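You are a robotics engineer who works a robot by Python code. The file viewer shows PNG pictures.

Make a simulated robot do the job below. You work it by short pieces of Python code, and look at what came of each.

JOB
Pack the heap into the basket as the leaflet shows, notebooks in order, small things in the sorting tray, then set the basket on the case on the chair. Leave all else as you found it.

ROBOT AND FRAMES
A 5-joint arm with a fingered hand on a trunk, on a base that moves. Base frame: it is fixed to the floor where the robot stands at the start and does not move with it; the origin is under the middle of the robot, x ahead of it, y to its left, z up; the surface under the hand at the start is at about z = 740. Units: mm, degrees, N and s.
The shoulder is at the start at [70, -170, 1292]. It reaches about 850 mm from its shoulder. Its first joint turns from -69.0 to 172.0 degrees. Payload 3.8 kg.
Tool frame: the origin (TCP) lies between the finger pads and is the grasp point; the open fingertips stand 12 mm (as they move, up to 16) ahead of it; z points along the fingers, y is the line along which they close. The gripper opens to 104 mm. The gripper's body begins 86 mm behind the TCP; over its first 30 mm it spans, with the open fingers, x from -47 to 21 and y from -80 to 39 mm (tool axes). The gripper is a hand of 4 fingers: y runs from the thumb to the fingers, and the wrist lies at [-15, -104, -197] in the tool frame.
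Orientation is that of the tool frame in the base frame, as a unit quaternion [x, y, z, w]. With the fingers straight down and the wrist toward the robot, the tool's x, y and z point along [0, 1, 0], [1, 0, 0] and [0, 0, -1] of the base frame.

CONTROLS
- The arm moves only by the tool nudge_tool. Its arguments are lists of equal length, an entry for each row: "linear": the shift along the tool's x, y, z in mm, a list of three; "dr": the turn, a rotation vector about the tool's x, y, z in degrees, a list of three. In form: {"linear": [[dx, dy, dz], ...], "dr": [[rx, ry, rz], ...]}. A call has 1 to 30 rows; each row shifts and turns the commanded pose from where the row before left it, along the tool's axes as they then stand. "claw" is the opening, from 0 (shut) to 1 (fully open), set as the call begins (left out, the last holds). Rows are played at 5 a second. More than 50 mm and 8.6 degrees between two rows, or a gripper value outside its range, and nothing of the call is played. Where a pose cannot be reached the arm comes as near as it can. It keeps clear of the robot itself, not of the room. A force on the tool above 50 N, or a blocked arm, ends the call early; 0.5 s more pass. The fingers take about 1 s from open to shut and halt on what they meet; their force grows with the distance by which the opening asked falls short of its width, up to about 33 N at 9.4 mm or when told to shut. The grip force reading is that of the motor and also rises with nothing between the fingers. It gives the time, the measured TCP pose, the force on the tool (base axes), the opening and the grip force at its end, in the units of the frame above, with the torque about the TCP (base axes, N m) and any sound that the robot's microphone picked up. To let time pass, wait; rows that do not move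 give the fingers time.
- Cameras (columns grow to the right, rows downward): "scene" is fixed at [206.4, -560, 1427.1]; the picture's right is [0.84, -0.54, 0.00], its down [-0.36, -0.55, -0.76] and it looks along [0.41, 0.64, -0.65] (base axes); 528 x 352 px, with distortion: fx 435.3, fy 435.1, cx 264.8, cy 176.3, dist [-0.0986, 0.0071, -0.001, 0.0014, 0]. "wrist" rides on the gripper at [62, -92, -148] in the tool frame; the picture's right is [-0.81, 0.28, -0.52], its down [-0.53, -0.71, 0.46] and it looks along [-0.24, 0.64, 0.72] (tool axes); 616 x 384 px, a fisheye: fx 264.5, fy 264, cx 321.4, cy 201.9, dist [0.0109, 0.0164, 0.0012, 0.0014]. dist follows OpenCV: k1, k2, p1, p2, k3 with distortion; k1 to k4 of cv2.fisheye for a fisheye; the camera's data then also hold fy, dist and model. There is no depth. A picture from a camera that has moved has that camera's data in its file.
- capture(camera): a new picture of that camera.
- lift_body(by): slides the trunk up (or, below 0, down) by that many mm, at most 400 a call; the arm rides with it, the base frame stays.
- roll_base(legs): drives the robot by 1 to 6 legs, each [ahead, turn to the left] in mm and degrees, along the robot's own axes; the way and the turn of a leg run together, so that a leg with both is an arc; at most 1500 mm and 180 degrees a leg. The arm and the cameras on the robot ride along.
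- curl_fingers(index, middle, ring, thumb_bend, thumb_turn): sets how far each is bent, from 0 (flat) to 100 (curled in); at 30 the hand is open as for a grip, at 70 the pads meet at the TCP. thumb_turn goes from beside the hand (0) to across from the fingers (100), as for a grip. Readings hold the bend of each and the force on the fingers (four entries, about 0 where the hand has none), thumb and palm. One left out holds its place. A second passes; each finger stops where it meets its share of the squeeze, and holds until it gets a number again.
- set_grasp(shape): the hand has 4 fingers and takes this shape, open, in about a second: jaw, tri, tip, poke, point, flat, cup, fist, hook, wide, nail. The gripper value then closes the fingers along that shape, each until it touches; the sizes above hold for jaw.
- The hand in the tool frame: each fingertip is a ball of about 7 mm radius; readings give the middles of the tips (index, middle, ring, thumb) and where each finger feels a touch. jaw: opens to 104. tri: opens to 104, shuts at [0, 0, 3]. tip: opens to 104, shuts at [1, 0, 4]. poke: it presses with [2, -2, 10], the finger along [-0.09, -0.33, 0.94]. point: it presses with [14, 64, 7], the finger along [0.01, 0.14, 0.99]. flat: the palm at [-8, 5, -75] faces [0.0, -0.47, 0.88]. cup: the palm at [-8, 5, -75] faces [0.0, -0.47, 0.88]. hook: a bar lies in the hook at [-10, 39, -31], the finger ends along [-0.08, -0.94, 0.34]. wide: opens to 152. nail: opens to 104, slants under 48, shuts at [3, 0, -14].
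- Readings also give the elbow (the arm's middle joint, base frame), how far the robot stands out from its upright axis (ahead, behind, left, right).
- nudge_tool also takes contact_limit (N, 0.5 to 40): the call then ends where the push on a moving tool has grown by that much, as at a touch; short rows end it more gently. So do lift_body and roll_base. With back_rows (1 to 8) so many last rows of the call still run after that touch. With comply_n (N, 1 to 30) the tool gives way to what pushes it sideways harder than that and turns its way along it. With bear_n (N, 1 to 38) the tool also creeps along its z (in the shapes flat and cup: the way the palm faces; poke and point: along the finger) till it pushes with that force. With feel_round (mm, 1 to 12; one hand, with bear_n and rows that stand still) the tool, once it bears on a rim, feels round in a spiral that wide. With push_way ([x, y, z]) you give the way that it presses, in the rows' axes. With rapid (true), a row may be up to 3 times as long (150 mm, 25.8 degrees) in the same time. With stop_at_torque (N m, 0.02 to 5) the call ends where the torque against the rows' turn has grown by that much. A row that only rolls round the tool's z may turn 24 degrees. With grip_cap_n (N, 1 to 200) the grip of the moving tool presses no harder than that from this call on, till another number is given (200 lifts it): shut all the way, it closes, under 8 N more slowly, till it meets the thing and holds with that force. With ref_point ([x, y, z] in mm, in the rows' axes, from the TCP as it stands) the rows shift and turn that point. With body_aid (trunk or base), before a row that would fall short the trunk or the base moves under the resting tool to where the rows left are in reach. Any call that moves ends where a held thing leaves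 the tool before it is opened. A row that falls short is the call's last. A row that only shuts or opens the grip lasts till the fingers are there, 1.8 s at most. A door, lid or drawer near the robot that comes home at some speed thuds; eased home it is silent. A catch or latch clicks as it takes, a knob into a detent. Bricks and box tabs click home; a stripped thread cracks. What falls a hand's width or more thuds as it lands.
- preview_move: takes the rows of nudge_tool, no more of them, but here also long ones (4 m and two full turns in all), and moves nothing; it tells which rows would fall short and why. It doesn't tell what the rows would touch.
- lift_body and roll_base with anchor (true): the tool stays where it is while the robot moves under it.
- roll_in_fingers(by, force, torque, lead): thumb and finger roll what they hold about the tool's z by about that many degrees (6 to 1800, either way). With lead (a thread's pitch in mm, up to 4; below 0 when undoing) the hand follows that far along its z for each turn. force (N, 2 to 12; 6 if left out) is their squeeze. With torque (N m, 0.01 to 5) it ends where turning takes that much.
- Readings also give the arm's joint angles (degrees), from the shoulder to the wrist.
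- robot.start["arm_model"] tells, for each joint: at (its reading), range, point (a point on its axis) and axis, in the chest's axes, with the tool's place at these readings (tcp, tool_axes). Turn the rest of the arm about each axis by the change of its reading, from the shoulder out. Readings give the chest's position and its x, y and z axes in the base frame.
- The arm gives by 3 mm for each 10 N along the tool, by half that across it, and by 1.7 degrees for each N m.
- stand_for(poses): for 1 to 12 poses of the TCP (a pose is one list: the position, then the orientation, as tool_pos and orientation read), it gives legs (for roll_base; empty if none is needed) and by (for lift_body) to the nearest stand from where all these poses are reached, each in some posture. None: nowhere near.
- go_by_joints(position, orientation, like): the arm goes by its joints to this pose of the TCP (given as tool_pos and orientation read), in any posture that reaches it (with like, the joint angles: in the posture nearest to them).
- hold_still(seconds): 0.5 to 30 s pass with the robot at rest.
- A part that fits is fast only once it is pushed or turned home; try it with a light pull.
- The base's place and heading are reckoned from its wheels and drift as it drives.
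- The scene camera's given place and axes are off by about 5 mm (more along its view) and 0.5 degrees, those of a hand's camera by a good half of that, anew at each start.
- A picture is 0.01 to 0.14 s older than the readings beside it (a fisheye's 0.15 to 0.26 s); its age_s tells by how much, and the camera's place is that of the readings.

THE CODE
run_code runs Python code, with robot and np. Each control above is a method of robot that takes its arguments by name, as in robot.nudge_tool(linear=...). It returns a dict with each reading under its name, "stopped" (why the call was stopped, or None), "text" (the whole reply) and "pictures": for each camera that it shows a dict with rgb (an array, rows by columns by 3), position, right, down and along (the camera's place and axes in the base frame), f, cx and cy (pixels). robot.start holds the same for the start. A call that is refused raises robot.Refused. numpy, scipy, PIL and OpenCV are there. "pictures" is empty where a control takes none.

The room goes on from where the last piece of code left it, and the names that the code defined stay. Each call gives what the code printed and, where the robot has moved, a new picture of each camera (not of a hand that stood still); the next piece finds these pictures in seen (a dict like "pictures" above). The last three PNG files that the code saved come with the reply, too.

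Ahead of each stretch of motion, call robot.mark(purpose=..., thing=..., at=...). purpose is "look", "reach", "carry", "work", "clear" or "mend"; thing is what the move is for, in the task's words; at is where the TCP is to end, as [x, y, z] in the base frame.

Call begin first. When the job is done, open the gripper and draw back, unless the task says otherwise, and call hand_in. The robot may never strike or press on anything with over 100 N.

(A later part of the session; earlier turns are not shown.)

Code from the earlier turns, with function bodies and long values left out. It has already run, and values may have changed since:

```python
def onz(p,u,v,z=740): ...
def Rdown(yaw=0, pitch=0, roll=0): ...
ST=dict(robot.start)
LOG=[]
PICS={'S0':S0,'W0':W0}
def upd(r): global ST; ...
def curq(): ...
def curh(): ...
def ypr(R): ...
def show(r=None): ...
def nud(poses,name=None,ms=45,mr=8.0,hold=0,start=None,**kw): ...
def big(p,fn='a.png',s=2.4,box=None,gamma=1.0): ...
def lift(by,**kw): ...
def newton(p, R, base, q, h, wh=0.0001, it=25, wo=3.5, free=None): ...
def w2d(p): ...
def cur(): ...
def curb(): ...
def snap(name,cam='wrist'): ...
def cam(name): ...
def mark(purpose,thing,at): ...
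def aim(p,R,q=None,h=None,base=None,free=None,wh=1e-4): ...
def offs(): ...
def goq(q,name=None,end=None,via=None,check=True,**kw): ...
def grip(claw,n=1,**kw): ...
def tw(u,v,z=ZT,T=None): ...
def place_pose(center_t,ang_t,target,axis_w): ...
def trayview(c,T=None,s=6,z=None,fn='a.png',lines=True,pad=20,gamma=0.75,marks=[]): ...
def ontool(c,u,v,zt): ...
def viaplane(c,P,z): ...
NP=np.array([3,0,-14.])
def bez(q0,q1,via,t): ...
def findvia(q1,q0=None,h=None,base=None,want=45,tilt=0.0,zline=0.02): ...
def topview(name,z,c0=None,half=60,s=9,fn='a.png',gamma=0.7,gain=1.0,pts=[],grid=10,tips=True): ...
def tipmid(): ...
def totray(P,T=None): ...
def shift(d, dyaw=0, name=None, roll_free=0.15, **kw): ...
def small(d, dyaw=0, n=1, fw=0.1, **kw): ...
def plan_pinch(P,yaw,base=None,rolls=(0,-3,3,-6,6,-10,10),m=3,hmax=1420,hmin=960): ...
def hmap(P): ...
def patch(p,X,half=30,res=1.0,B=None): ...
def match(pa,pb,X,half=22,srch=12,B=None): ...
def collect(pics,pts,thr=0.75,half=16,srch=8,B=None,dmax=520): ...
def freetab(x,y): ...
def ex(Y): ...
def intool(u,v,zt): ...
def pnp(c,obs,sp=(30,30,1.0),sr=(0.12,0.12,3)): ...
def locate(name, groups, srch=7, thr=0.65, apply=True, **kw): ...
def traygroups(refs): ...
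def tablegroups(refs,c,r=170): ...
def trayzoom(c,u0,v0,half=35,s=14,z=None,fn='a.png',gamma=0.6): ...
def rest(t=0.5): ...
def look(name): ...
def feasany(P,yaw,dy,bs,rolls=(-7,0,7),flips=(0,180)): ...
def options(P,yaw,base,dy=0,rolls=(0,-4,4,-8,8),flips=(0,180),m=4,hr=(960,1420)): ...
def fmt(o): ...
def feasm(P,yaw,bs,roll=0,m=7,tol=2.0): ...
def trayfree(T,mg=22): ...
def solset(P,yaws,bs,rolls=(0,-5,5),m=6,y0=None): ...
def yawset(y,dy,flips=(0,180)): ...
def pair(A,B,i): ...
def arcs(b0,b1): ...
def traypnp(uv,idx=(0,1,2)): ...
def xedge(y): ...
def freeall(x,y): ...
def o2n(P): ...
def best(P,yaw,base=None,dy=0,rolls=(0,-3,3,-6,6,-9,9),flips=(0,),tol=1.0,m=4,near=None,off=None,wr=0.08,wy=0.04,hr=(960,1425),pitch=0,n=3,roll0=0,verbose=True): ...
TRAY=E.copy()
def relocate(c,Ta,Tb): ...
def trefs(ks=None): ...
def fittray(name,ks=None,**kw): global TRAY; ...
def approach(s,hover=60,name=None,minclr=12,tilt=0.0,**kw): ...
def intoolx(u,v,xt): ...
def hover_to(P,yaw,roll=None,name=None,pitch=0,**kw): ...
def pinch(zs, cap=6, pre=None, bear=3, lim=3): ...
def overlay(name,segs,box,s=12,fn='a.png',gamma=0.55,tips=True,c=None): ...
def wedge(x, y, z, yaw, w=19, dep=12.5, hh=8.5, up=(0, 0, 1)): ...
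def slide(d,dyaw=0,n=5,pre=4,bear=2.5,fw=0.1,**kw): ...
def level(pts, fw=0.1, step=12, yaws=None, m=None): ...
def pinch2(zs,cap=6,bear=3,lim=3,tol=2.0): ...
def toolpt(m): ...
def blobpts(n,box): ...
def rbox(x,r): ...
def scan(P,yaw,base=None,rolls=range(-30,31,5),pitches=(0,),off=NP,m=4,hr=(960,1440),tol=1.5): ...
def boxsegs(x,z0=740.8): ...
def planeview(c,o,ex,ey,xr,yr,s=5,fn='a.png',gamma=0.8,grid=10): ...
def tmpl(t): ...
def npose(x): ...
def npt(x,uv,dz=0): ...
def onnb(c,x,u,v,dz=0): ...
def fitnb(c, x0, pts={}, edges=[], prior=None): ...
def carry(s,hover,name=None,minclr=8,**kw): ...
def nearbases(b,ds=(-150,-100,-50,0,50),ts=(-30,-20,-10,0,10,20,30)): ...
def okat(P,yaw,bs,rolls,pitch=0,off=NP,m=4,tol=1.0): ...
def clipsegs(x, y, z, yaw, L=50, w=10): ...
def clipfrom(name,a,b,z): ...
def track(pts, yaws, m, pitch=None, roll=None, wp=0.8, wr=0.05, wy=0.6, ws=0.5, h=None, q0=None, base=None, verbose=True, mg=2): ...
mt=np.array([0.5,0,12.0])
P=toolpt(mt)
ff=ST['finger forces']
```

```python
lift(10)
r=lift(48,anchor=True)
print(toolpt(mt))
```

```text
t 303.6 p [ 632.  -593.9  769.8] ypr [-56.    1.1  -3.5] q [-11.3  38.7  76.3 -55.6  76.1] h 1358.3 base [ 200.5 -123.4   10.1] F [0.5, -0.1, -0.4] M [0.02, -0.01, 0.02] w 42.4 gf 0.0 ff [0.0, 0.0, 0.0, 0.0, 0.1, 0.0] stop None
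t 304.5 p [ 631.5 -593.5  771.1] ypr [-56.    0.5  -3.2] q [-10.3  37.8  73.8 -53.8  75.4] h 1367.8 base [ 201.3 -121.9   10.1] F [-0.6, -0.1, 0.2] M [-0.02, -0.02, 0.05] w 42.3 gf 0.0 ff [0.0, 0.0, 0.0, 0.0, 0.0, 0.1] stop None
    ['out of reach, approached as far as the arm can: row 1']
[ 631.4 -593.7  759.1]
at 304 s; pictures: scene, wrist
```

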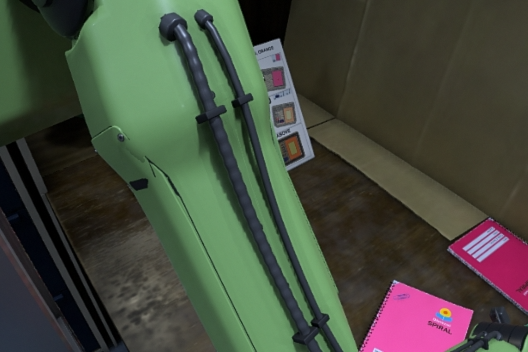

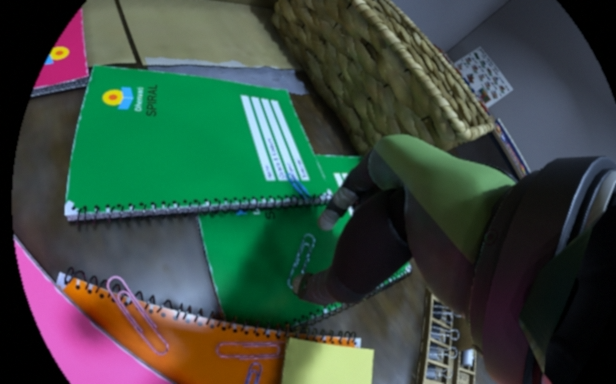

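```python
P=np.array([630.3,-593.3,747.8]);R=Rdown(-56,-0.6,1.0)
q,h,ep,er=newton(P-R@mt-offs(),R,curb(),curq(),curh());print(q,h)
lift(h+9-curh())
goq(q,end=(P-R@mt+[0,0,curh()-h],R))
look('W82');topview('W82',748.0,half=45,s=10,fn='c.png');print(toolpt(mt),ypr(cur()[1]))
```

```text
[ -7.9  35.1  63.4 -42.2  75.6] 1394.1810244009218
t 305.5 p [ 633.2 -595.3  805.4] ypr [-56.    0.4  -3.3] q [-10.2  37.8  73.6 -53.6  75.3] h 1403.4 base [ 200.1 -123.6   10.1] F [-0.2, 0.1, -0.1] M [-0.01, 0.01, -0.02] w 42.3 gf 0.1 ff [0.0, 0.0, 0.1, 0.1, 0.0, 0.1] stop None
t 306.2 p [ 627.6 -594.1  770.8] ypr [-56.1  -0.5   1. ] q [ -8.7  35.4  64.9 -43.1  76.1] h 1403.4 base [ 200.1 -123.7   10.1] F [1.0, 0.5, 0.2] M [-0.01, 0.04, -0.01] w 42.3 gf 0.1 ff [0.0, 0.0, 0.0, 0.1, 0.2, 0.0] stop None
    ["joints allow a turn about the tool's z of: [0.0, 0.0]"]
tips [ 642.8 -618.1  766.6] [ 611.4 -570.   768.8] mid [ 627.1 -594.   767.7]
[ 628.  -594.   759.2] [-56.1  -0.4   1. ]
at 307 s; pictures: scene, wrist, c.png
```

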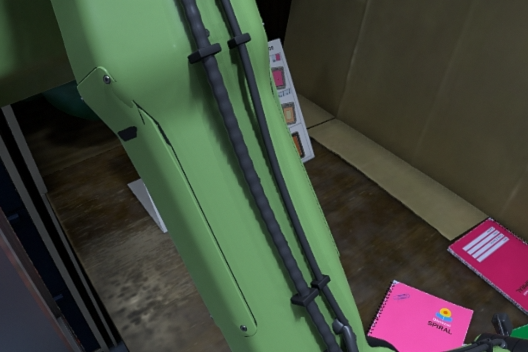

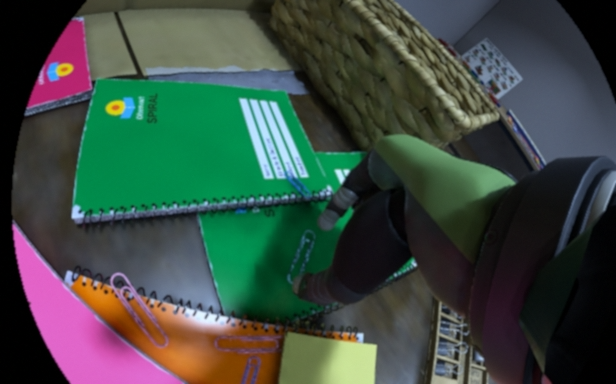

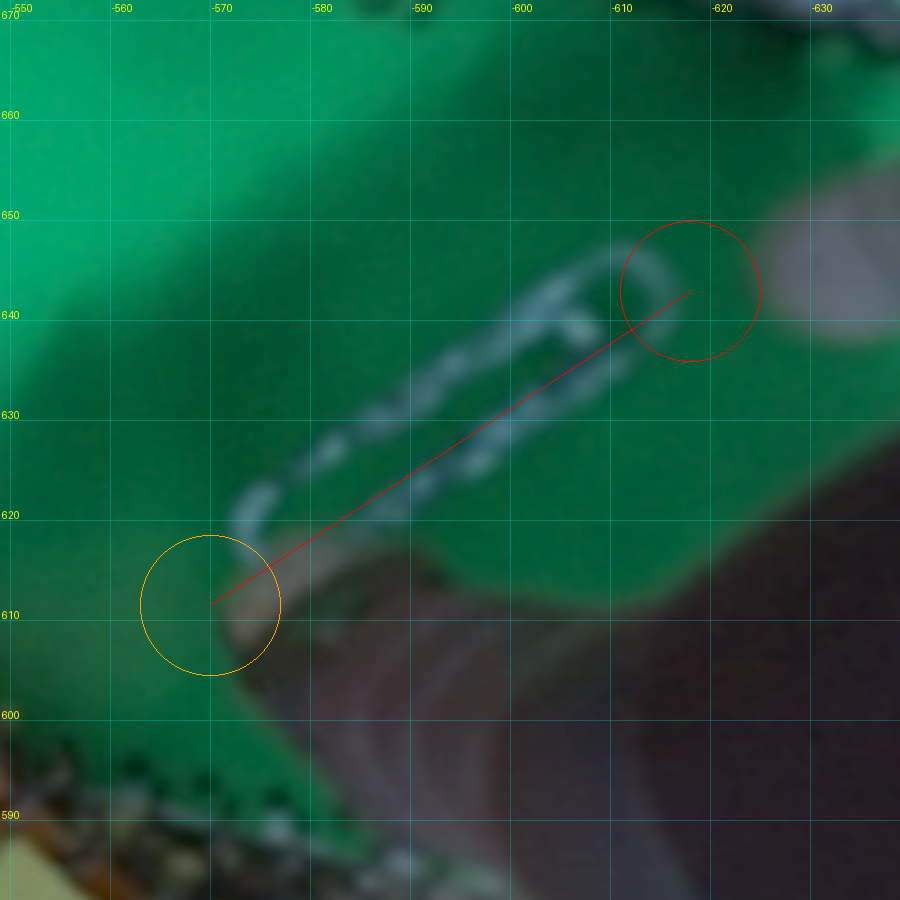

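```python
small([3.3,0.3,-3],n=2)
r=lift(747.0-toolpt(mt)[2]-1.5,contact_limit=2.5)
print(ST['touch'] if 'touch' in r else None,ST['fingertips'],toolpt(mt))
snap('W83');topview('W83',748.0,half=45,s=10,fn='c.png')
```

```text
small: lean [0.  0.7 0.1] err 0.03
t 307.4 p [ 632.1 -592.7  767.5] ypr [-56.   -0.4   1.8] q [ -7.8  35.1  63.  -41.2  76. ] h 1403.3 base [ 200.  -123.4   10.1] F [-0.6, 0.4, 0.5] M [0.0, -0.01, -0.02] w 42.3 gf 0.0 ff [0.1, 0.0, 0.0, 0.0, 0.0, 0.0] stop None
    ["joints allow a turn about the tool's z of: [0.0, 0.0]"]
t 308.8 p [ 632.4 -593.6  758.9] ypr [-56.   -0.3   1.8] q [ -8.1  35.3  63.6 -41.5  76.3] h 1393.4 base [ 199.6 -124.1   10.1] F [-0.2, 0.0, 0.2] M [-0.04, 0.02, -0.02] w 42.3 gf 0.0 ff [0.1, 0.0, 0.0, 0.1, 0.1, 0.0] stop the force on the tool changed by as much as was asked; the commanded pose is now the measured one
    ['stopped: the force on the tool changed by as much as was asked; the commanded pose is now the measured one']
None [[0.0, 27.1, 3.9], [-9.3, -5.1, -46.7], [-25.2, -7.1, -55.5], [0.2, -29.2, 2.6]] [ 633.  -593.   746.9]
tips [ 647.6 -616.   754.8] [ 616.3 -569.2  756.5] mid [ 631.9 -592.6  755.7]
at 309 s; pictures: scene, wrist, c.png
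```

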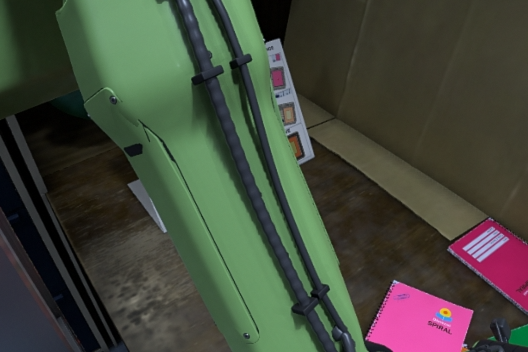

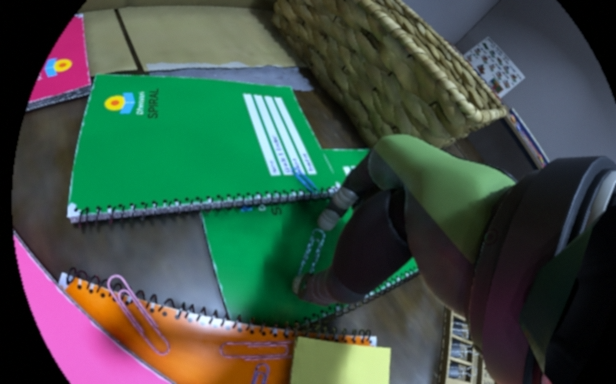

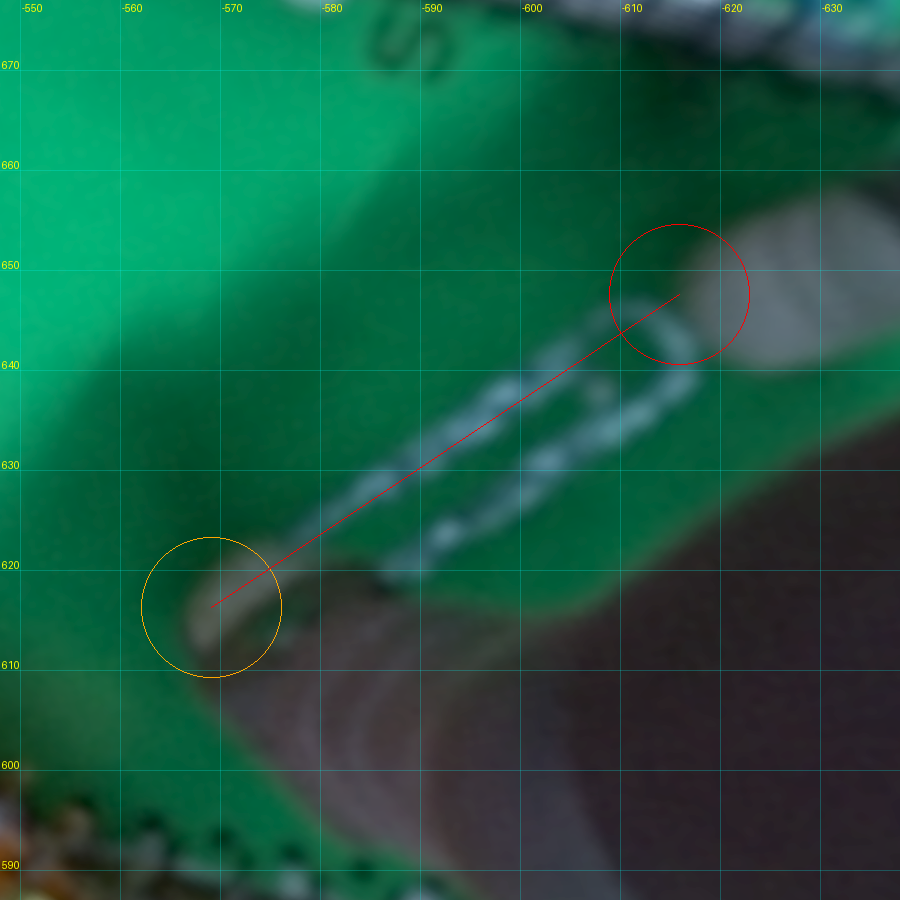

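```python
look('W84');show();topview('W84',747.3,half=45,s=10,fn='c.png');print(toolpt(mt))
```

```text
t 309.3 p [ 632.3 -593.4  758.9] ypr [-56.   -0.3   1.8] q [ -8.1  35.3  63.5 -41.5  76.3] h 1393.4 base [ 199.5 -123.9   10.1] F [-0.2, -0.6, 0.2] M [0.0, 0.0, 0.01] w 42.3 gf 0.0 ff [0.5, 0.1, 0.1, 0.0, 0.0, 0.0] stop None
tips [ 647.6 -615.8  754.8] [ 616.3 -569.   756.5] mid [ 631.9 -592.4  755.7]
[ 633.  -592.8  746.9]
at 309 s; pictures: scene, wrist, c.png
```

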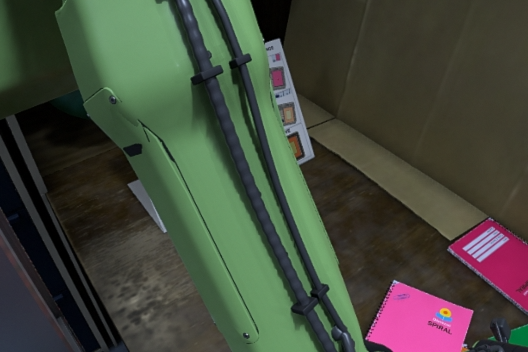

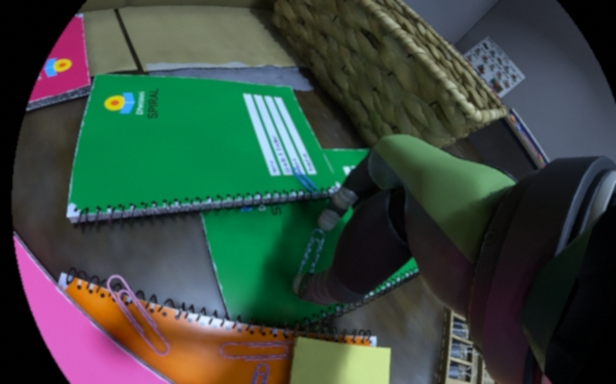

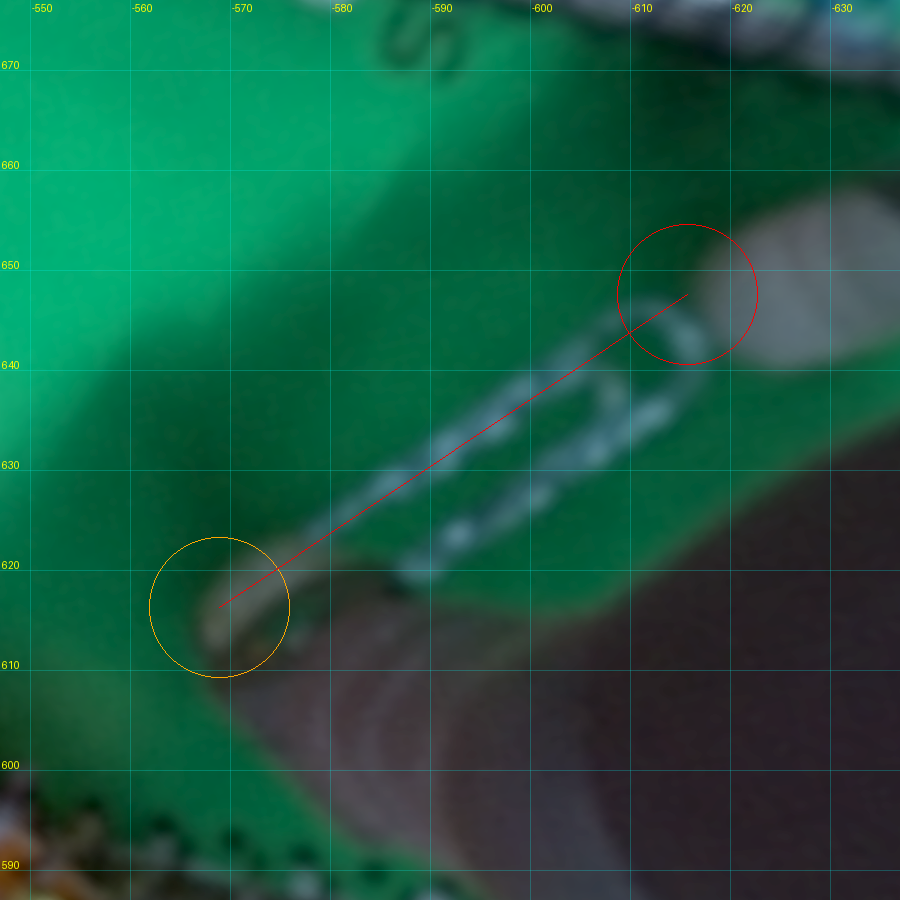

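```python
ps,Q=track([toolpt(mt)+[-2.3,-1.7,0.2]],[-56],mt,pitch=-0.3,wp=3)
r=nud(ps,hold=1)
r=grip(0.40,n=4,bear_n=3,grip_cap_n=5)
print(r.get('touch'),ST['fingertips'],toolpt(mt))
snap('W85');topview('W85',747.3,half=45,s=10,fn='c.png')
```

```text
0 q [ -8.  35.  64. -42.  76.] ypr [-56.   -0.3   1.4] err 0.0
t 310.1 p [ 630.5 -594.6  759.8] ypr [-56.   -0.3   1.8] q [ -8.8  35.6  64.2 -41.6  76.7] h 1393.4 base [ 199.7 -123.9   10.1] F [0.4, 0.3, 0.3] M [0.0, 0.02, -0.02] w 42.4 gf 0.0 ff [0.1, 0.0, 0.0, 0.1, 0.0, 0.1] stop None
    ["joints allow a turn about the tool's z of: [0.0, 0.0]"]
t 311.4 p [ 630.7 -594.8  759.4] ypr [-56.   -0.3   1.4] q [ -8.2  35.4  63.5 -41.7  76.1] h 1392.5 base [ 199.1 -123.6   10.1] F [-0.5, 0.7, 5.1] M [-0.1, -0.06, -0.06] w 39.6 gf 0.0 ff [4.5, 0.0, 0.1, 0.0, 0.0, 0.0] stop None
    ['mean force: [-0.36, 0.2, 2.53]', 'touch: [[2.8, 28.8, 12.3], -, -, -]', "joints allow a turn about the tool's z of: [0.0, 0.0]"]
[[2.8, 28.8, 12.3], None, None, None] [[-0.3, 26.8, 3.7], [-9.3, -5.1, -46.7], [-25.2, -7.1, -55.5], [0.2, -29.2, 2.6]] [ 631.3 -594.3  747.4]
tips [ 645.5 -617.2  755.5] [ 614.6 -570.5  757. ] mid [ 630.  -593.8  756.3]
at 311 s; pictures: scene, wrist, c.png
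```

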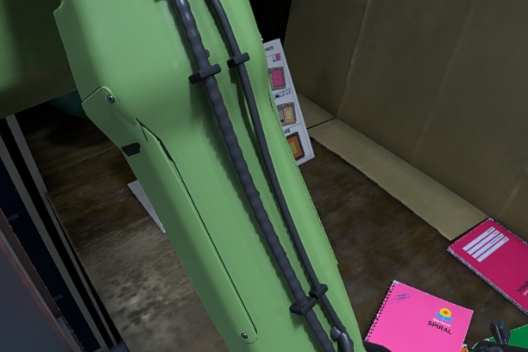

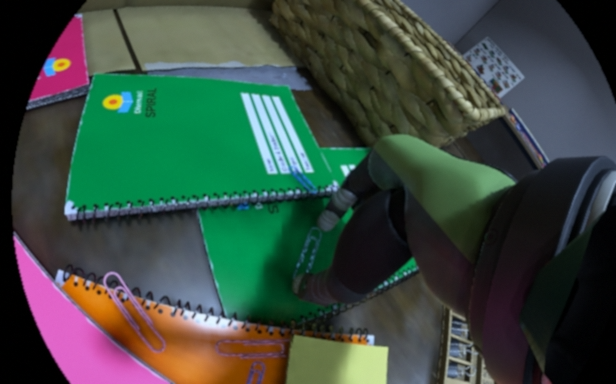

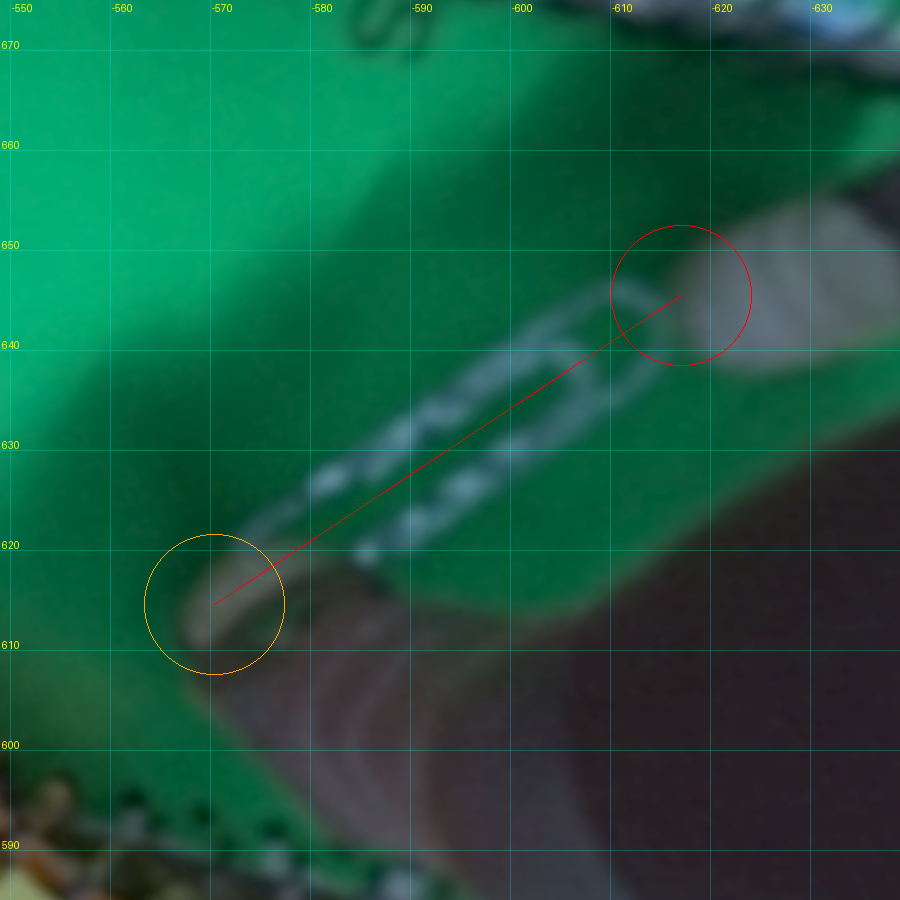

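```python
r=grip(0,n=5,bear_n=3,grip_cap_n=5)
print(r.get('touch'),ST['fingertips'])
snap('W86');big(PICS['W86'],'a.png',s=8,box=(270,190,370,310),gamma=0.6)
```

```text
t 313.3 p [ 628.8 -592.9  758.7] ypr [-55.9  -0.3   1.3] q [ -8.2  35.3  63.8 -42.   76. ] h 1393.0 base [ 200.5 -121.9   10.1] F [-0.4, 0.9, 5.0] M [0.05, 0.04, -0.03] w 0.0 gf 4.8 ff [0.0, 0.0, 0.0, 0.0, 6.5, 0.0] stop None
    ['mean force: [-0.05, -0.5, 3.89]', 'touch: [-, -, -, [1.5, -9.0, 11.1]]', "joints allow a turn about the tool's z of: [0.0, 0.0]"]
[None, None, None, [1.5, -9.0, 11.1]] [[2.8, 4.0, 4.4], [-9.3, -5.1, -46.7], [-25.2, -7.1, -55.5], [-0.9, -7.4, 4.1]]
at 313 s; pictures: scene, wrist, a.png
```

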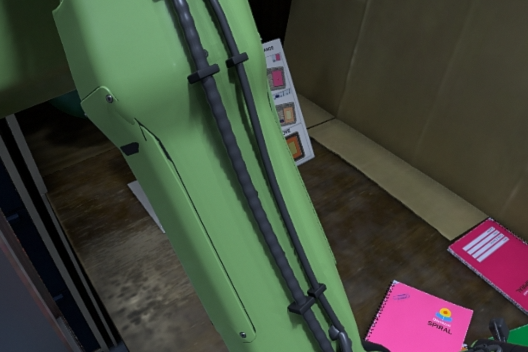

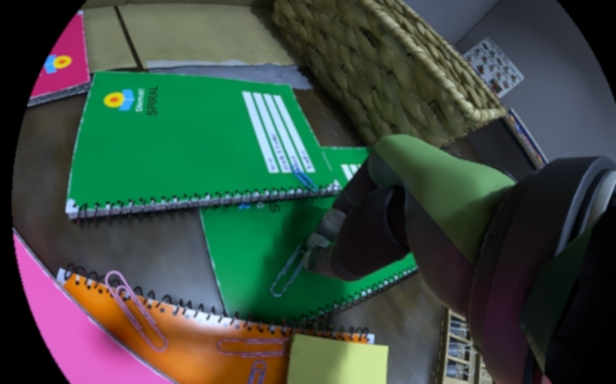

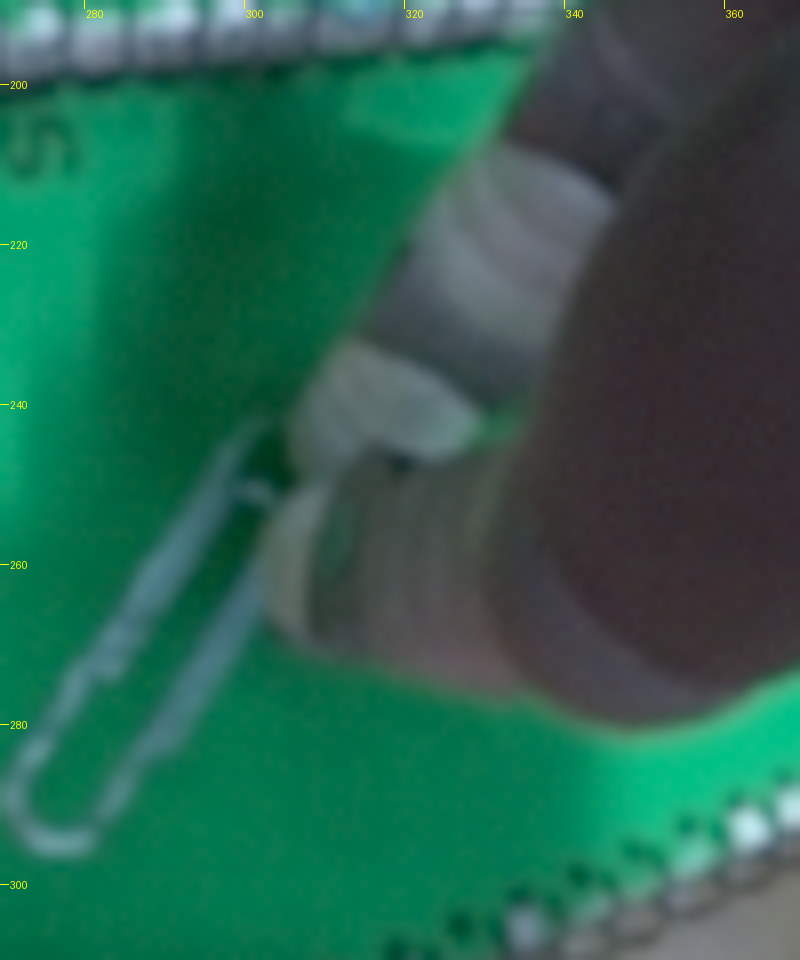

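```python
c=cam('W86')
A=onz(c,304,240.5,748.5);B=onz(c,275,296.3,748.5);print(A,B,(A+B)/2,np.degrees(np.arctan2(*(B-A)[1::-1])),np.linalg.norm(B-A))
topview('W86',748.5,c0=(640,-540),half=130,s=4.2,fn='a.png',grid=20)
topview('W82',757.5,c0=(620,-520),half=130,s=4.2,fn='b.png',grid=20)
for l in LOG:
    if l.get('touch') and any(t is not None for t in l['touch']) and l['shape'] in('nail','tip') and l['clock']>235:
        for k in (0,3):
            if l['touch'][k] is not None: print(l['clock'],l['shape'],l['gripper_width'],k,l['fingertips'][k],np.round(np.array(l['touch'][k])-l['fingertips'][k],1),l['finger forces'][0 if k==0 else 4])
```

```text
[ 640.4 -595.4  748.5] [ 616.2 -551.9  748.5] [ 628.3 -573.7  748.5] 119.03372095512533 49.81614935906459
tips [ 633.5 -594.6  754.3] [ 624.  -587.2  754.6] mid [ 628.7 -590.9  754.5]
tips [ 642.8 -618.1  766.6] [ 611.4 -570.   768.8] mid [ 627.1 -594.   767.7]
239.5 nail 9.9 0 [4.1, 11.0, -14.6] [-1.4 -4.   6.6] 6.1
239.5 nail 9.9 3 [3.2, -13.7, -14.8] [-0.5  4.8  5.6] 4.0
240.8 nail 9.9 0 [4.1, 11.0, -14.6] [-1.4 -5.3  6.8] 6.1
240.8 nail 9.9 3 [3.2, -13.7, -14.8] [-0.7  5.7  4.7] 4.1
241.3 nail 9.9 0 [4.1, 11.0, -14.6] [-2.3 -3.7  6.7] 6.1
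241.3 nail 9.9 3 [3.2, -13.7, -14.8] [0.6 4.5 5.6] 4.0
241.9 nail 9.9 0 [4.1, 11.0, -14.6] [-1.3 -4.1  7. ] 6.1
241.9 nail 9.9 3 [3.2, -13.7, -14.8] [0.  4.3 5.8] 4.1
242.9 nail 9.9 0 [4.1, 11.0, -14.6] [-1.3 -3.6  7.1] 7.0
242.9 nail 9.9 3 [3.2, -13.7, -14.8] [0.1 4.7 6. ] 4.6
243.4 nail 9.9 0 [4.1, 11.0, -14.6] [-1.  -3.6  6.8] 7.1
243.4 nail 9.9 3 [3.2, -13.7, -14.8] [-0.6  5.1  6.3] 4.8
243.7 nail 9.9 0 [4.1, 11.0, -14.6] [-1.3 -3.   6. ] 7.0
243.7 nail 9.9 3 [3.2, -13.7, -14.8] [-0.6  4.5  5.4] 4.9
244.7 nail 10.3 0 [4.1, 11.0, -14.6] [-0.5 -4.3  7.1] 12.9
244.7 nail 10.3 3 [3.2, -13.7, -14.8] [-0.3  4.5  6.4] 9.6
245.3 nail 10.3 0 [4.1, 11.0, -14.6] [ 0.  -3.6  6. ] 10.9
245.3 nail 10.3 3 [3.2, -13.7, -14.8] [-0.5  3.6  5.9] 8.2
246.5 nail 18.5 0 [3.3, 15.7, -13.7] [-5.   1.7  6.7] 0.8
257.8 nail 20.9 0 [3.0, 18.4, -13.7] [ 3.9 -6.   6.6] 0.3
257.8 nail 20.9 3 [2.6, -18.4, -15.1] [ 0.1 -0.4  8.1] 0.8
258.3 nail 20.8 0 [3.0, 18.4, -13.7] [ 2.  -5.4  7.2] 0.6
258.3 nail 20.8 3 [2.6, -18.4, -15.1] [-0.1 -0.1  8.1] 1.9
259.2 nail 21.6 0 [3.0, 18.4, -13.7] [ 3.3 -5.2  6.9] 1.2
259.2 nail 21.6 3 [2.2, -18.9, -14.3] [-0.5 -0.3  6.8] 0.8
260.5 nail 5.6 0 [4.4, 8.3, -13.7] [ 0.9 -5.1  5. ] 4.2
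260.5 nail 5.6 3 [1.7, -12.4, -15.2] [-1.5  3.3  6.8] 4.2
264.9 nail 21.3 0 [2.3, 17.7, -14.3] [ 4.5 -3.8  7.3] 1.6
265.4 nail 21.3 0 [2.3, 17.7, -14.3] [ 3.8 -4.   7.2] 4.0
265.4 nail 21.3 3 [1.5, -19.1, -14.4] [6.5 6.3 6.4] 1.0
266.9 nail 5.5 0 [4.5, 8.0, -14.2] [-0.2 -4.2  5.9] 8.1
266.9 nail 5.5 3 [2.0, -12.4, -15.0] [2.1 5.2 7.1] 7.2
289.1 tip 20.2 0 [-0.1, 17.4, 3.7] [3.2 1.6 8.4] 1.8
291.2 tip 18.1 0 [-0.3, 18.0, 4.3] [3.4 2.3 8.5] 3.5
298.7 tip 41.8 3 [-1.7, -27.9, 3.5] [ 5.  -2.9  8.9] 3.1
299.4 tip 41.8 3 [-0.2, -28.1, 3.5] [ 4.  -3.9  8.8] 4.5
300.7 tip 42.6 3 [1.4, -30.1, 2.8] [ 3.9 -3.6  9. ] 1.4
302.8 tip 40.7 3 [-0.7, -27.2, 2.9] [ 3.8 -3.5  9.5] 6.9
309.3 tip 42.3 0 [0.0, 27.1, 3.9] [2.9 2.  8.2] 0.5
311.4 tip 39.6 0 [-0.3, 26.8, 3.7] [3.1 2.  8.6] 4.5
313.3 tip 0.0 3 [-0.9, -7.4, 4.1] [ 2.4 -1.6  7. ] 6.5
at 313 s; pictures: a.png, b.png
```

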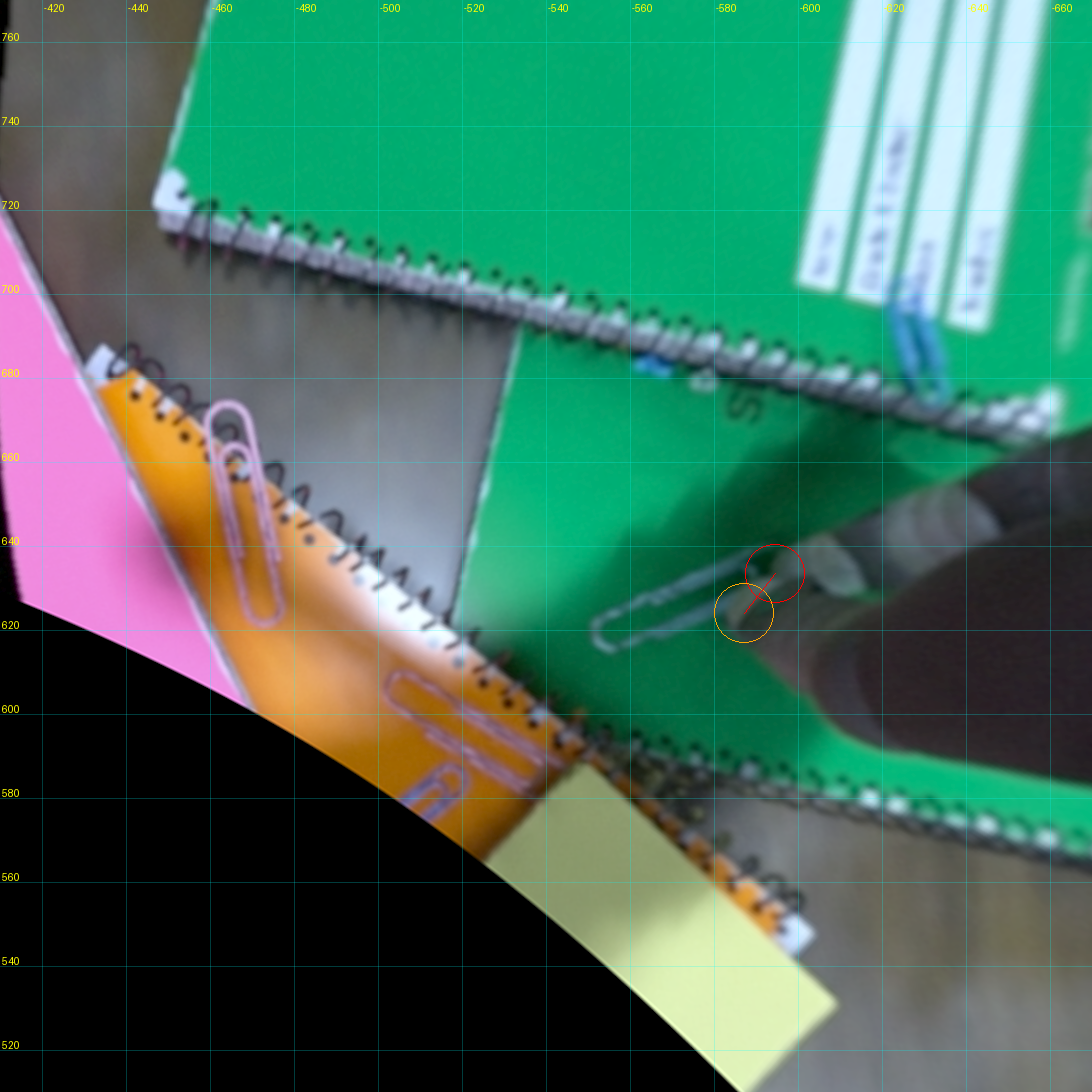

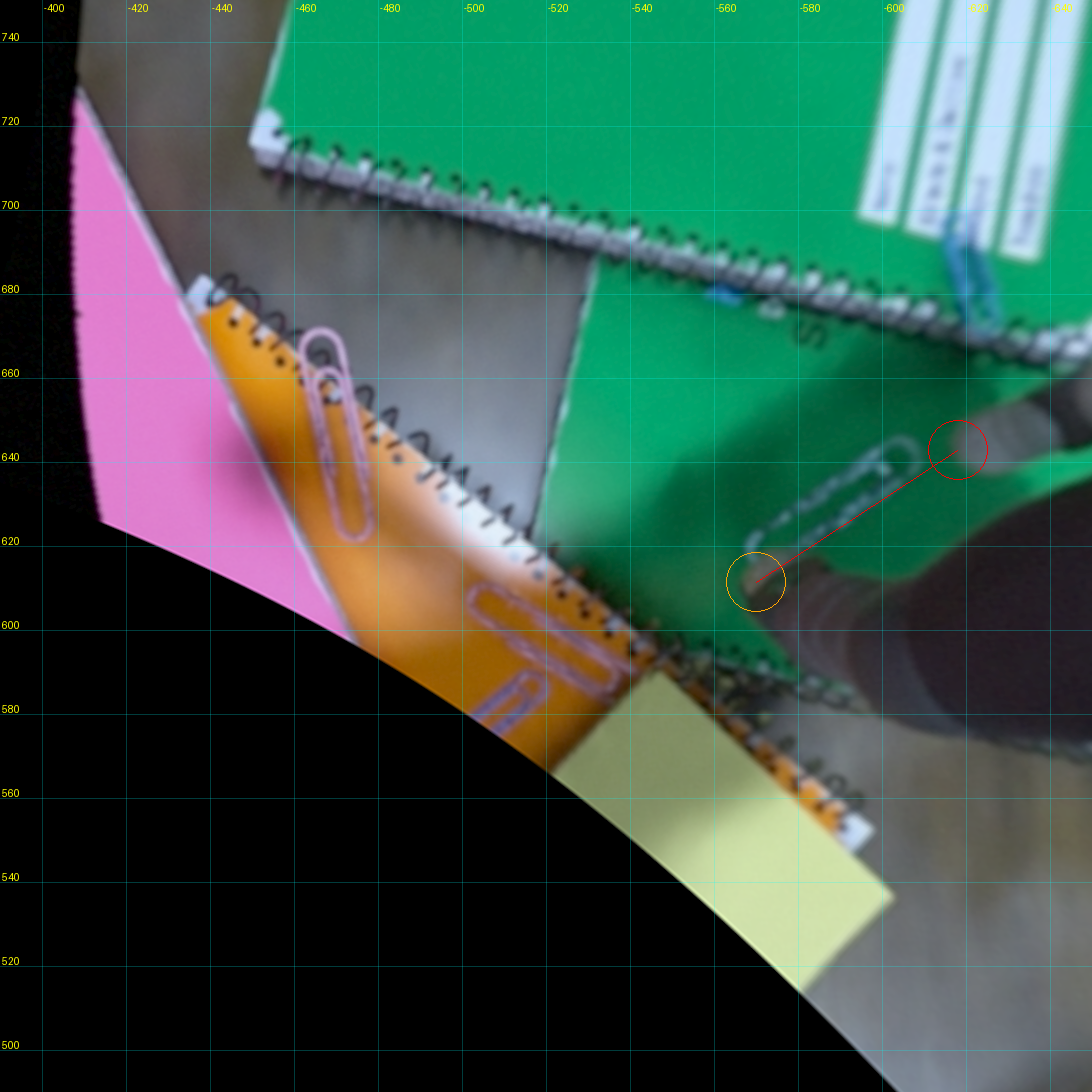

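```python
mp=np.array([14,64,7.])
for yw in (-56,-40,-25,-13,0,15):
    print(yw,'push',scan([620,-555,748],yw,pitches=(3,),off=mp,rolls=range(-10,11,5),tol=0.6))
    print(yw,'end ',scan([659,-535,749],yw,pitches=(3,),off=mp,rolls=range(-10,11,5),tol=0.6))
print('pinch',scan([664,-515,741],-13,pitches=(0,),off=mt,rolls=range(-20,21,5),tol=0.6))
print('pinchN',scan([664,-515,748],-13,pitches=(2,),off=NP,rolls=range(-20,21,5),tol=0.6))
for yw in range(-75,50,10): print('LARGE',yw,scan(tw(126,82,752),yw,off=mt,rolls=range(-20,21,10),tol=0.6))
print(TRAY)
```

```text
-56 push {(3, -10): (1212, 1212), (3, -5): (1224, 1228), (3, 0): (1228, 1232), (3, 5): (1224, 1228), (3, 10): (1200, 1208)}
-56 end  {(3, -10): (1172, 1176), (3, -5): (1196, 1200), (3, 0): (1212, 1216), (3, 5): (1220, 1224), (3, 10): (1216, 1224)}
-40 push {(3, -10): (1228, 1236), (3, -5): (1232, 1240), (3, 0): (1200, 1232)}
-40 end  {(3, -10): (1220, 1228), (3, -5): (1240, 1248), (3, 0): (1252, 1260), (3, 5): (1252, 1268), (3, 10): (1200, 1252)}
-25 push {(3, 5): (1372, 1436), (3, 10): (1336, 1356)}
-25 end  {(3, -10): (1252, 1260), (3, -5): (1276, 1296), (3, 0): (1212, 1360), (3, 5): (1236, 1248), (3, 10): (1256, 1268)}
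-13 push {(3, -5): (1352, 1424), (3, 0): (1312, 1328), (3, 5): (1304, 1308), (3, 10): (1296, 1300)}
-13 end  {(3, -10): (1220, 1328), (3, -5): (1236, 1244), (3, 0): (1248, 1252), (3, 5): (1252, 1256), (3, 10): (1256, 1256)}
0 push {(3, -10): (1320, 1336), (3, -5): (1300, 1304), (3, 0): (1288, 1292), (3, 5): (1280, 1280), (3, 10): (1272, 1272)}
0 end  {(3, -10): (1256, 1260), (3, -5): (1252, 1256), (3, 0): (1252, 1252), (3, 5): (1248, 1248), (3, 10): (1244, 1244)}
15 push {(3, -10): (1288, 1292), (3, -5): (1276, 1276)}
15 end  {(3, -10): (1252, 1252), (3, 10): (1220, 1220)}
pinch {(0, -20): (1268, 1276), (0, -15): (1340, 1356), (0, 0): (1180, 1180), (0, 10): (1184, 1184)}
pinchN {(2, -20): (1240, 1248), (2, -15): (1300, 1320), (2, -10): (1404, 1436), (2, -5): (1156, 1156), (2, 5): (1160, 1160), (2, 10): (1164, 1164), (2, 20): (1168, 1168)}
LARGE -75 {(0, -20): (1404, 1404), (0, 20): (1376, 1404)}
LARGE -65 {(0, -20): (1408, 1412), (0, 10): (1288, 1292), (0, 20): (1352, 1364)}
LARGE -55 {(0, -20): (1408, 1412), (0, 10): (1304, 1312), (0, 20): (1328, 1332)}
LARGE -45 {(0, -20): (1404, 1416), (0, 0): (1288, 1292), (0, 10): (1304, 1308), (0, 20): (1304, 1308)}
LARGE -35 {(0, -20): (1400, 1432), (0, -10): (1284, 1288), (0, 0): (1296, 1300), (0, 10): (1296, 1296), (0, 20): (1280, 1280)}
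LARGE -25 {(0, -20): (1304, 1336), (0, -10): (1304, 1308), (0, 0): (1296, 1296), (0, 20): (1248, 1248)}
LARGE -15 {(0, -20): (1340, 1356), (0, -10): (1308, 1308), (0, 0): (1284, 1284), (0, 10): (1256, 1256), (0, 20): (1216, 1216)}
LARGE -5 {(0, -20): (1340, 1344), (0, -10): (1300, 1300), (0, 0): (1268, 1268)}
LARGE 5 {(0, -20): (1328, 1328), (0, -10): (1288, 1288)}
LARGE 15 {(0, -20): (1308, 1312), (0, 10): (1172, 1172)}
LARGE 25 {(0, -20): (1288, 1288), (0, -10): (1248, 1248)}
LARGE 35 {}
LARGE 45 {(0, -20): (1240, 1240), (0, -10): (1200, 1200)}
[ 356.7 -699.3  -55.5]
at 313 s; pictures: none, as the robot has not moved
```

```python
mark('mend','large light-blue paper clip',[560,-545,790])
lift(32)
r=upd(robot.set_grasp(shape='point'));show(r);print(ST['fingertips'],ST['bend'])
look('W87');big(PICS['W87'],'a.png',s=2.2,gamma=0.7)
```

```text
t 314.3 p [ 628.8 -596.5  790.9] ypr [-55.9  -0.5   1.3] q [ -8.   35.2  63.2 -41.7  75.9] h 1425.0 base [ 199.9 -123.5   10.1] F [0.0, 0.6, 0.3] M [-0.02, 0.03, 0.0] w 0.0 gf 5.3 ff [0.1, 0.1, 0.0, 0.0, 0.1, 0.1] stop None
t 315.9 p [ 629.8 -596.5  790.5] ypr [-55.9  -0.5   1.3] q [ -8.1  35.3  63.4 -41.8  75.9] h 1425.0 base [ 199.5 -123.1   10.1] F [0.1, -0.5, 0.2] M [0.03, 0.03, 0.0] w 0.0 gf 0.1 ff [0.0, 0.1, 0.0, 0.0, 0.0, 0.1] stop None
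[[14.3, 65.2, -1.1], [-10.1, -7.3, -53.7], [-25.5, -10.7, -57.9], [18.4, 32.6, -27.2]] [27.0, 97.0, 97.0, 98.0, 58.0]
at 316 s; pictures: scene, wrist, a.png
```

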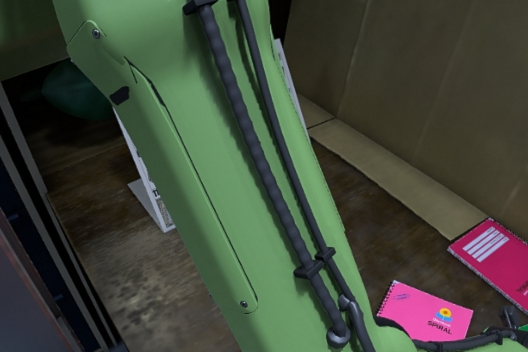

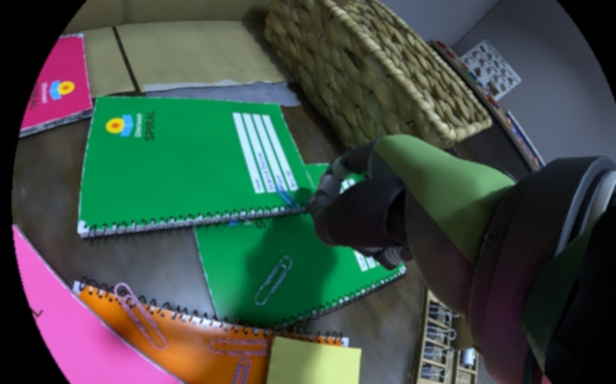

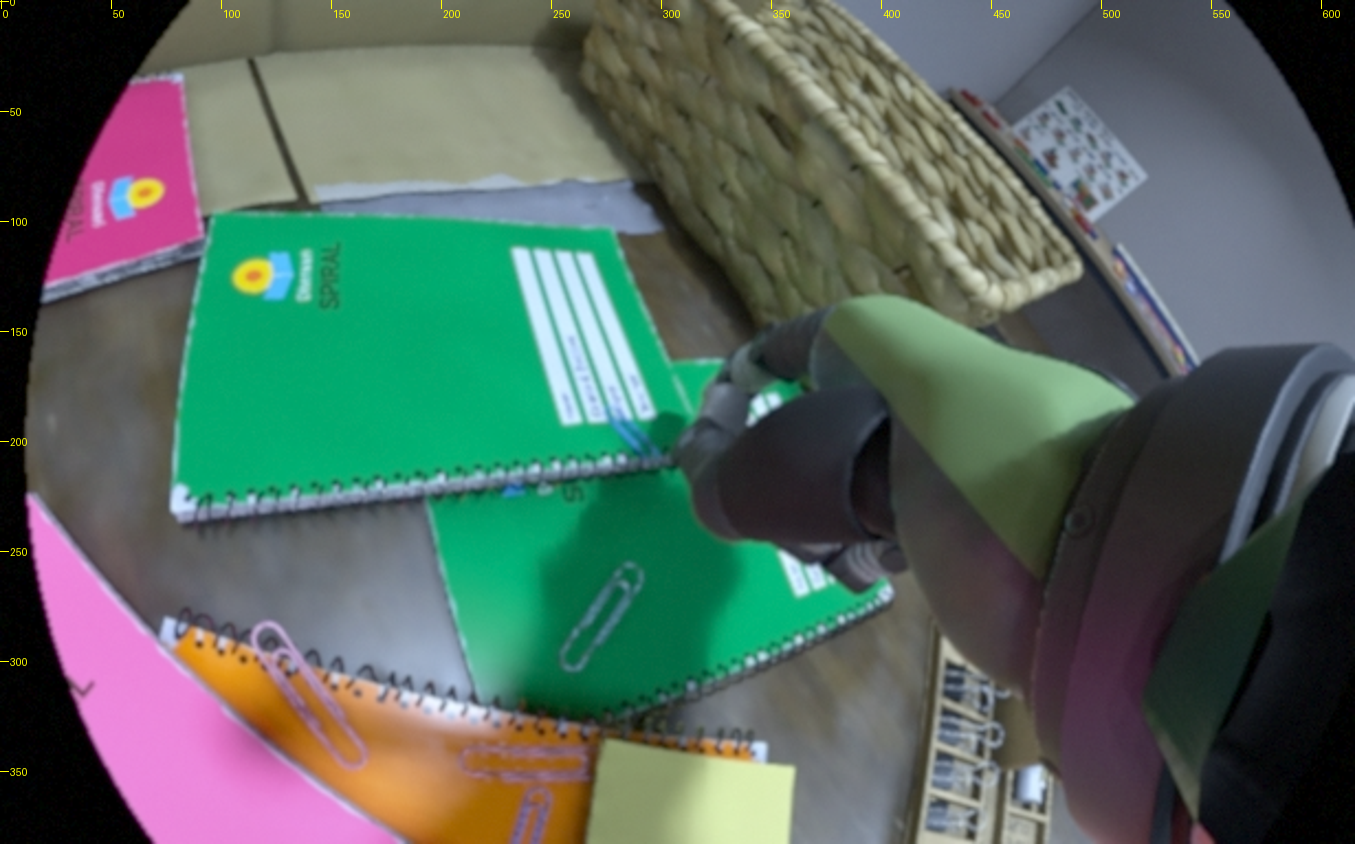

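```python
mp=np.array([14.3,65.2,5.9])
A=onz(cam('W87'),288.7,255.5,748.6);B=onz(cam('W87'),256.5,305,748.6);print(A,B,np.degrees(np.arctan2(*(B-A)[1::-1])),np.linalg.norm(B-A))
S=best([606.5,-566,748],-16,pitch=3,off=mp,dy=6,rolls=(0,-3,3))
for s in S[:2]:
    ps,Q=track([[606.5,-566,748],[621,-557,748],[637.4,-554,748],[644,-575,749],[650,-555,749],[657,-535,749]],[s['yaw']]*6,mp,pitch=3,roll=0,wp=0.3,wr=0.15,wy=0.1,h=s['h'],q0=s['q'])
```

```text
[ 638.7 -597.1  748.6] [ 616.8 -549.8  748.6] 114.81532766077082 52.076644163655985
   0.6 yaw -18(-2) roll 0 h 1388 m 35 q [-30, 39, 75, -13, 58] err 0.0
   0 q [-30.  39.  75. -14.  57.] ypr [-17.8   2.8  -0.8] err 0.04
   3 q [-24.  38.  73. -20.  55.] ypr [-20.9   3.6  -2.8] err 0.06
   5 q [-22.  34.  76. -22.  53.] ypr [-20.3   3.8  -0.3] err 0.0
at 316 s; pictures: none, as the robot has not moved
```

```python
s=S[0]
mark('reach','large light-blue paper clip',s['p'])
via,c=findvia(s['q'],h=curh())
goq(s['q'],via=via,end=(s['p']+[0,0,curh()-s['h']],s['R']))
lift(s['h']+12-curh())
look('W88');print(toolpt(mp))
topview('W88',748.5,c0=(630,-560),half=70,s=7,fn='a.png',tips=False,pts=[toolpt(mp)])
```

```text
via [-0.6  0.4  1.3  0.1  0. ] clear [33, 33, 32, 32, 31, 31, 30, 30, 29, 29, 28, 28, 28, 27, 27] tilt 2.9
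t 318.2 p [ 540.4 -560.   788.1] ypr [-17.8   3.1   0.2] q [-30.6  39.2  74.8 -13.   57.9] h 1425.0 base [ 199.4 -123.    10.1] F [0.4, -0.6, 0.4] M [-0.02, -0.03, 0.03] w 96.0 gf 0.1 ff [0.0, 0.0, 0.1, 0.1, 0.1, 0.0] stop None
    ["joints allow a turn about the tool's z of: [0.0, 0.0]"]
t 319.2 p [ 540.8 -559.2  762.8] ypr [-18.    3.1   0.4] q [-30.6  39.1  74.8 -13.1  57.9] h 1400.6 base [ 201.  -123.3   10.1] F [-1.0, 0.0, 0.2] M [0.01, 0.03, -0.03] w 96.0 gf 0.1 ff [0.1, 0.1, 0.1, 0.0, 0.0, 0.1] stop None
[ 607.8 -566.1  760.5]
at 320 s; pictures: scene, wrist, a.png
```

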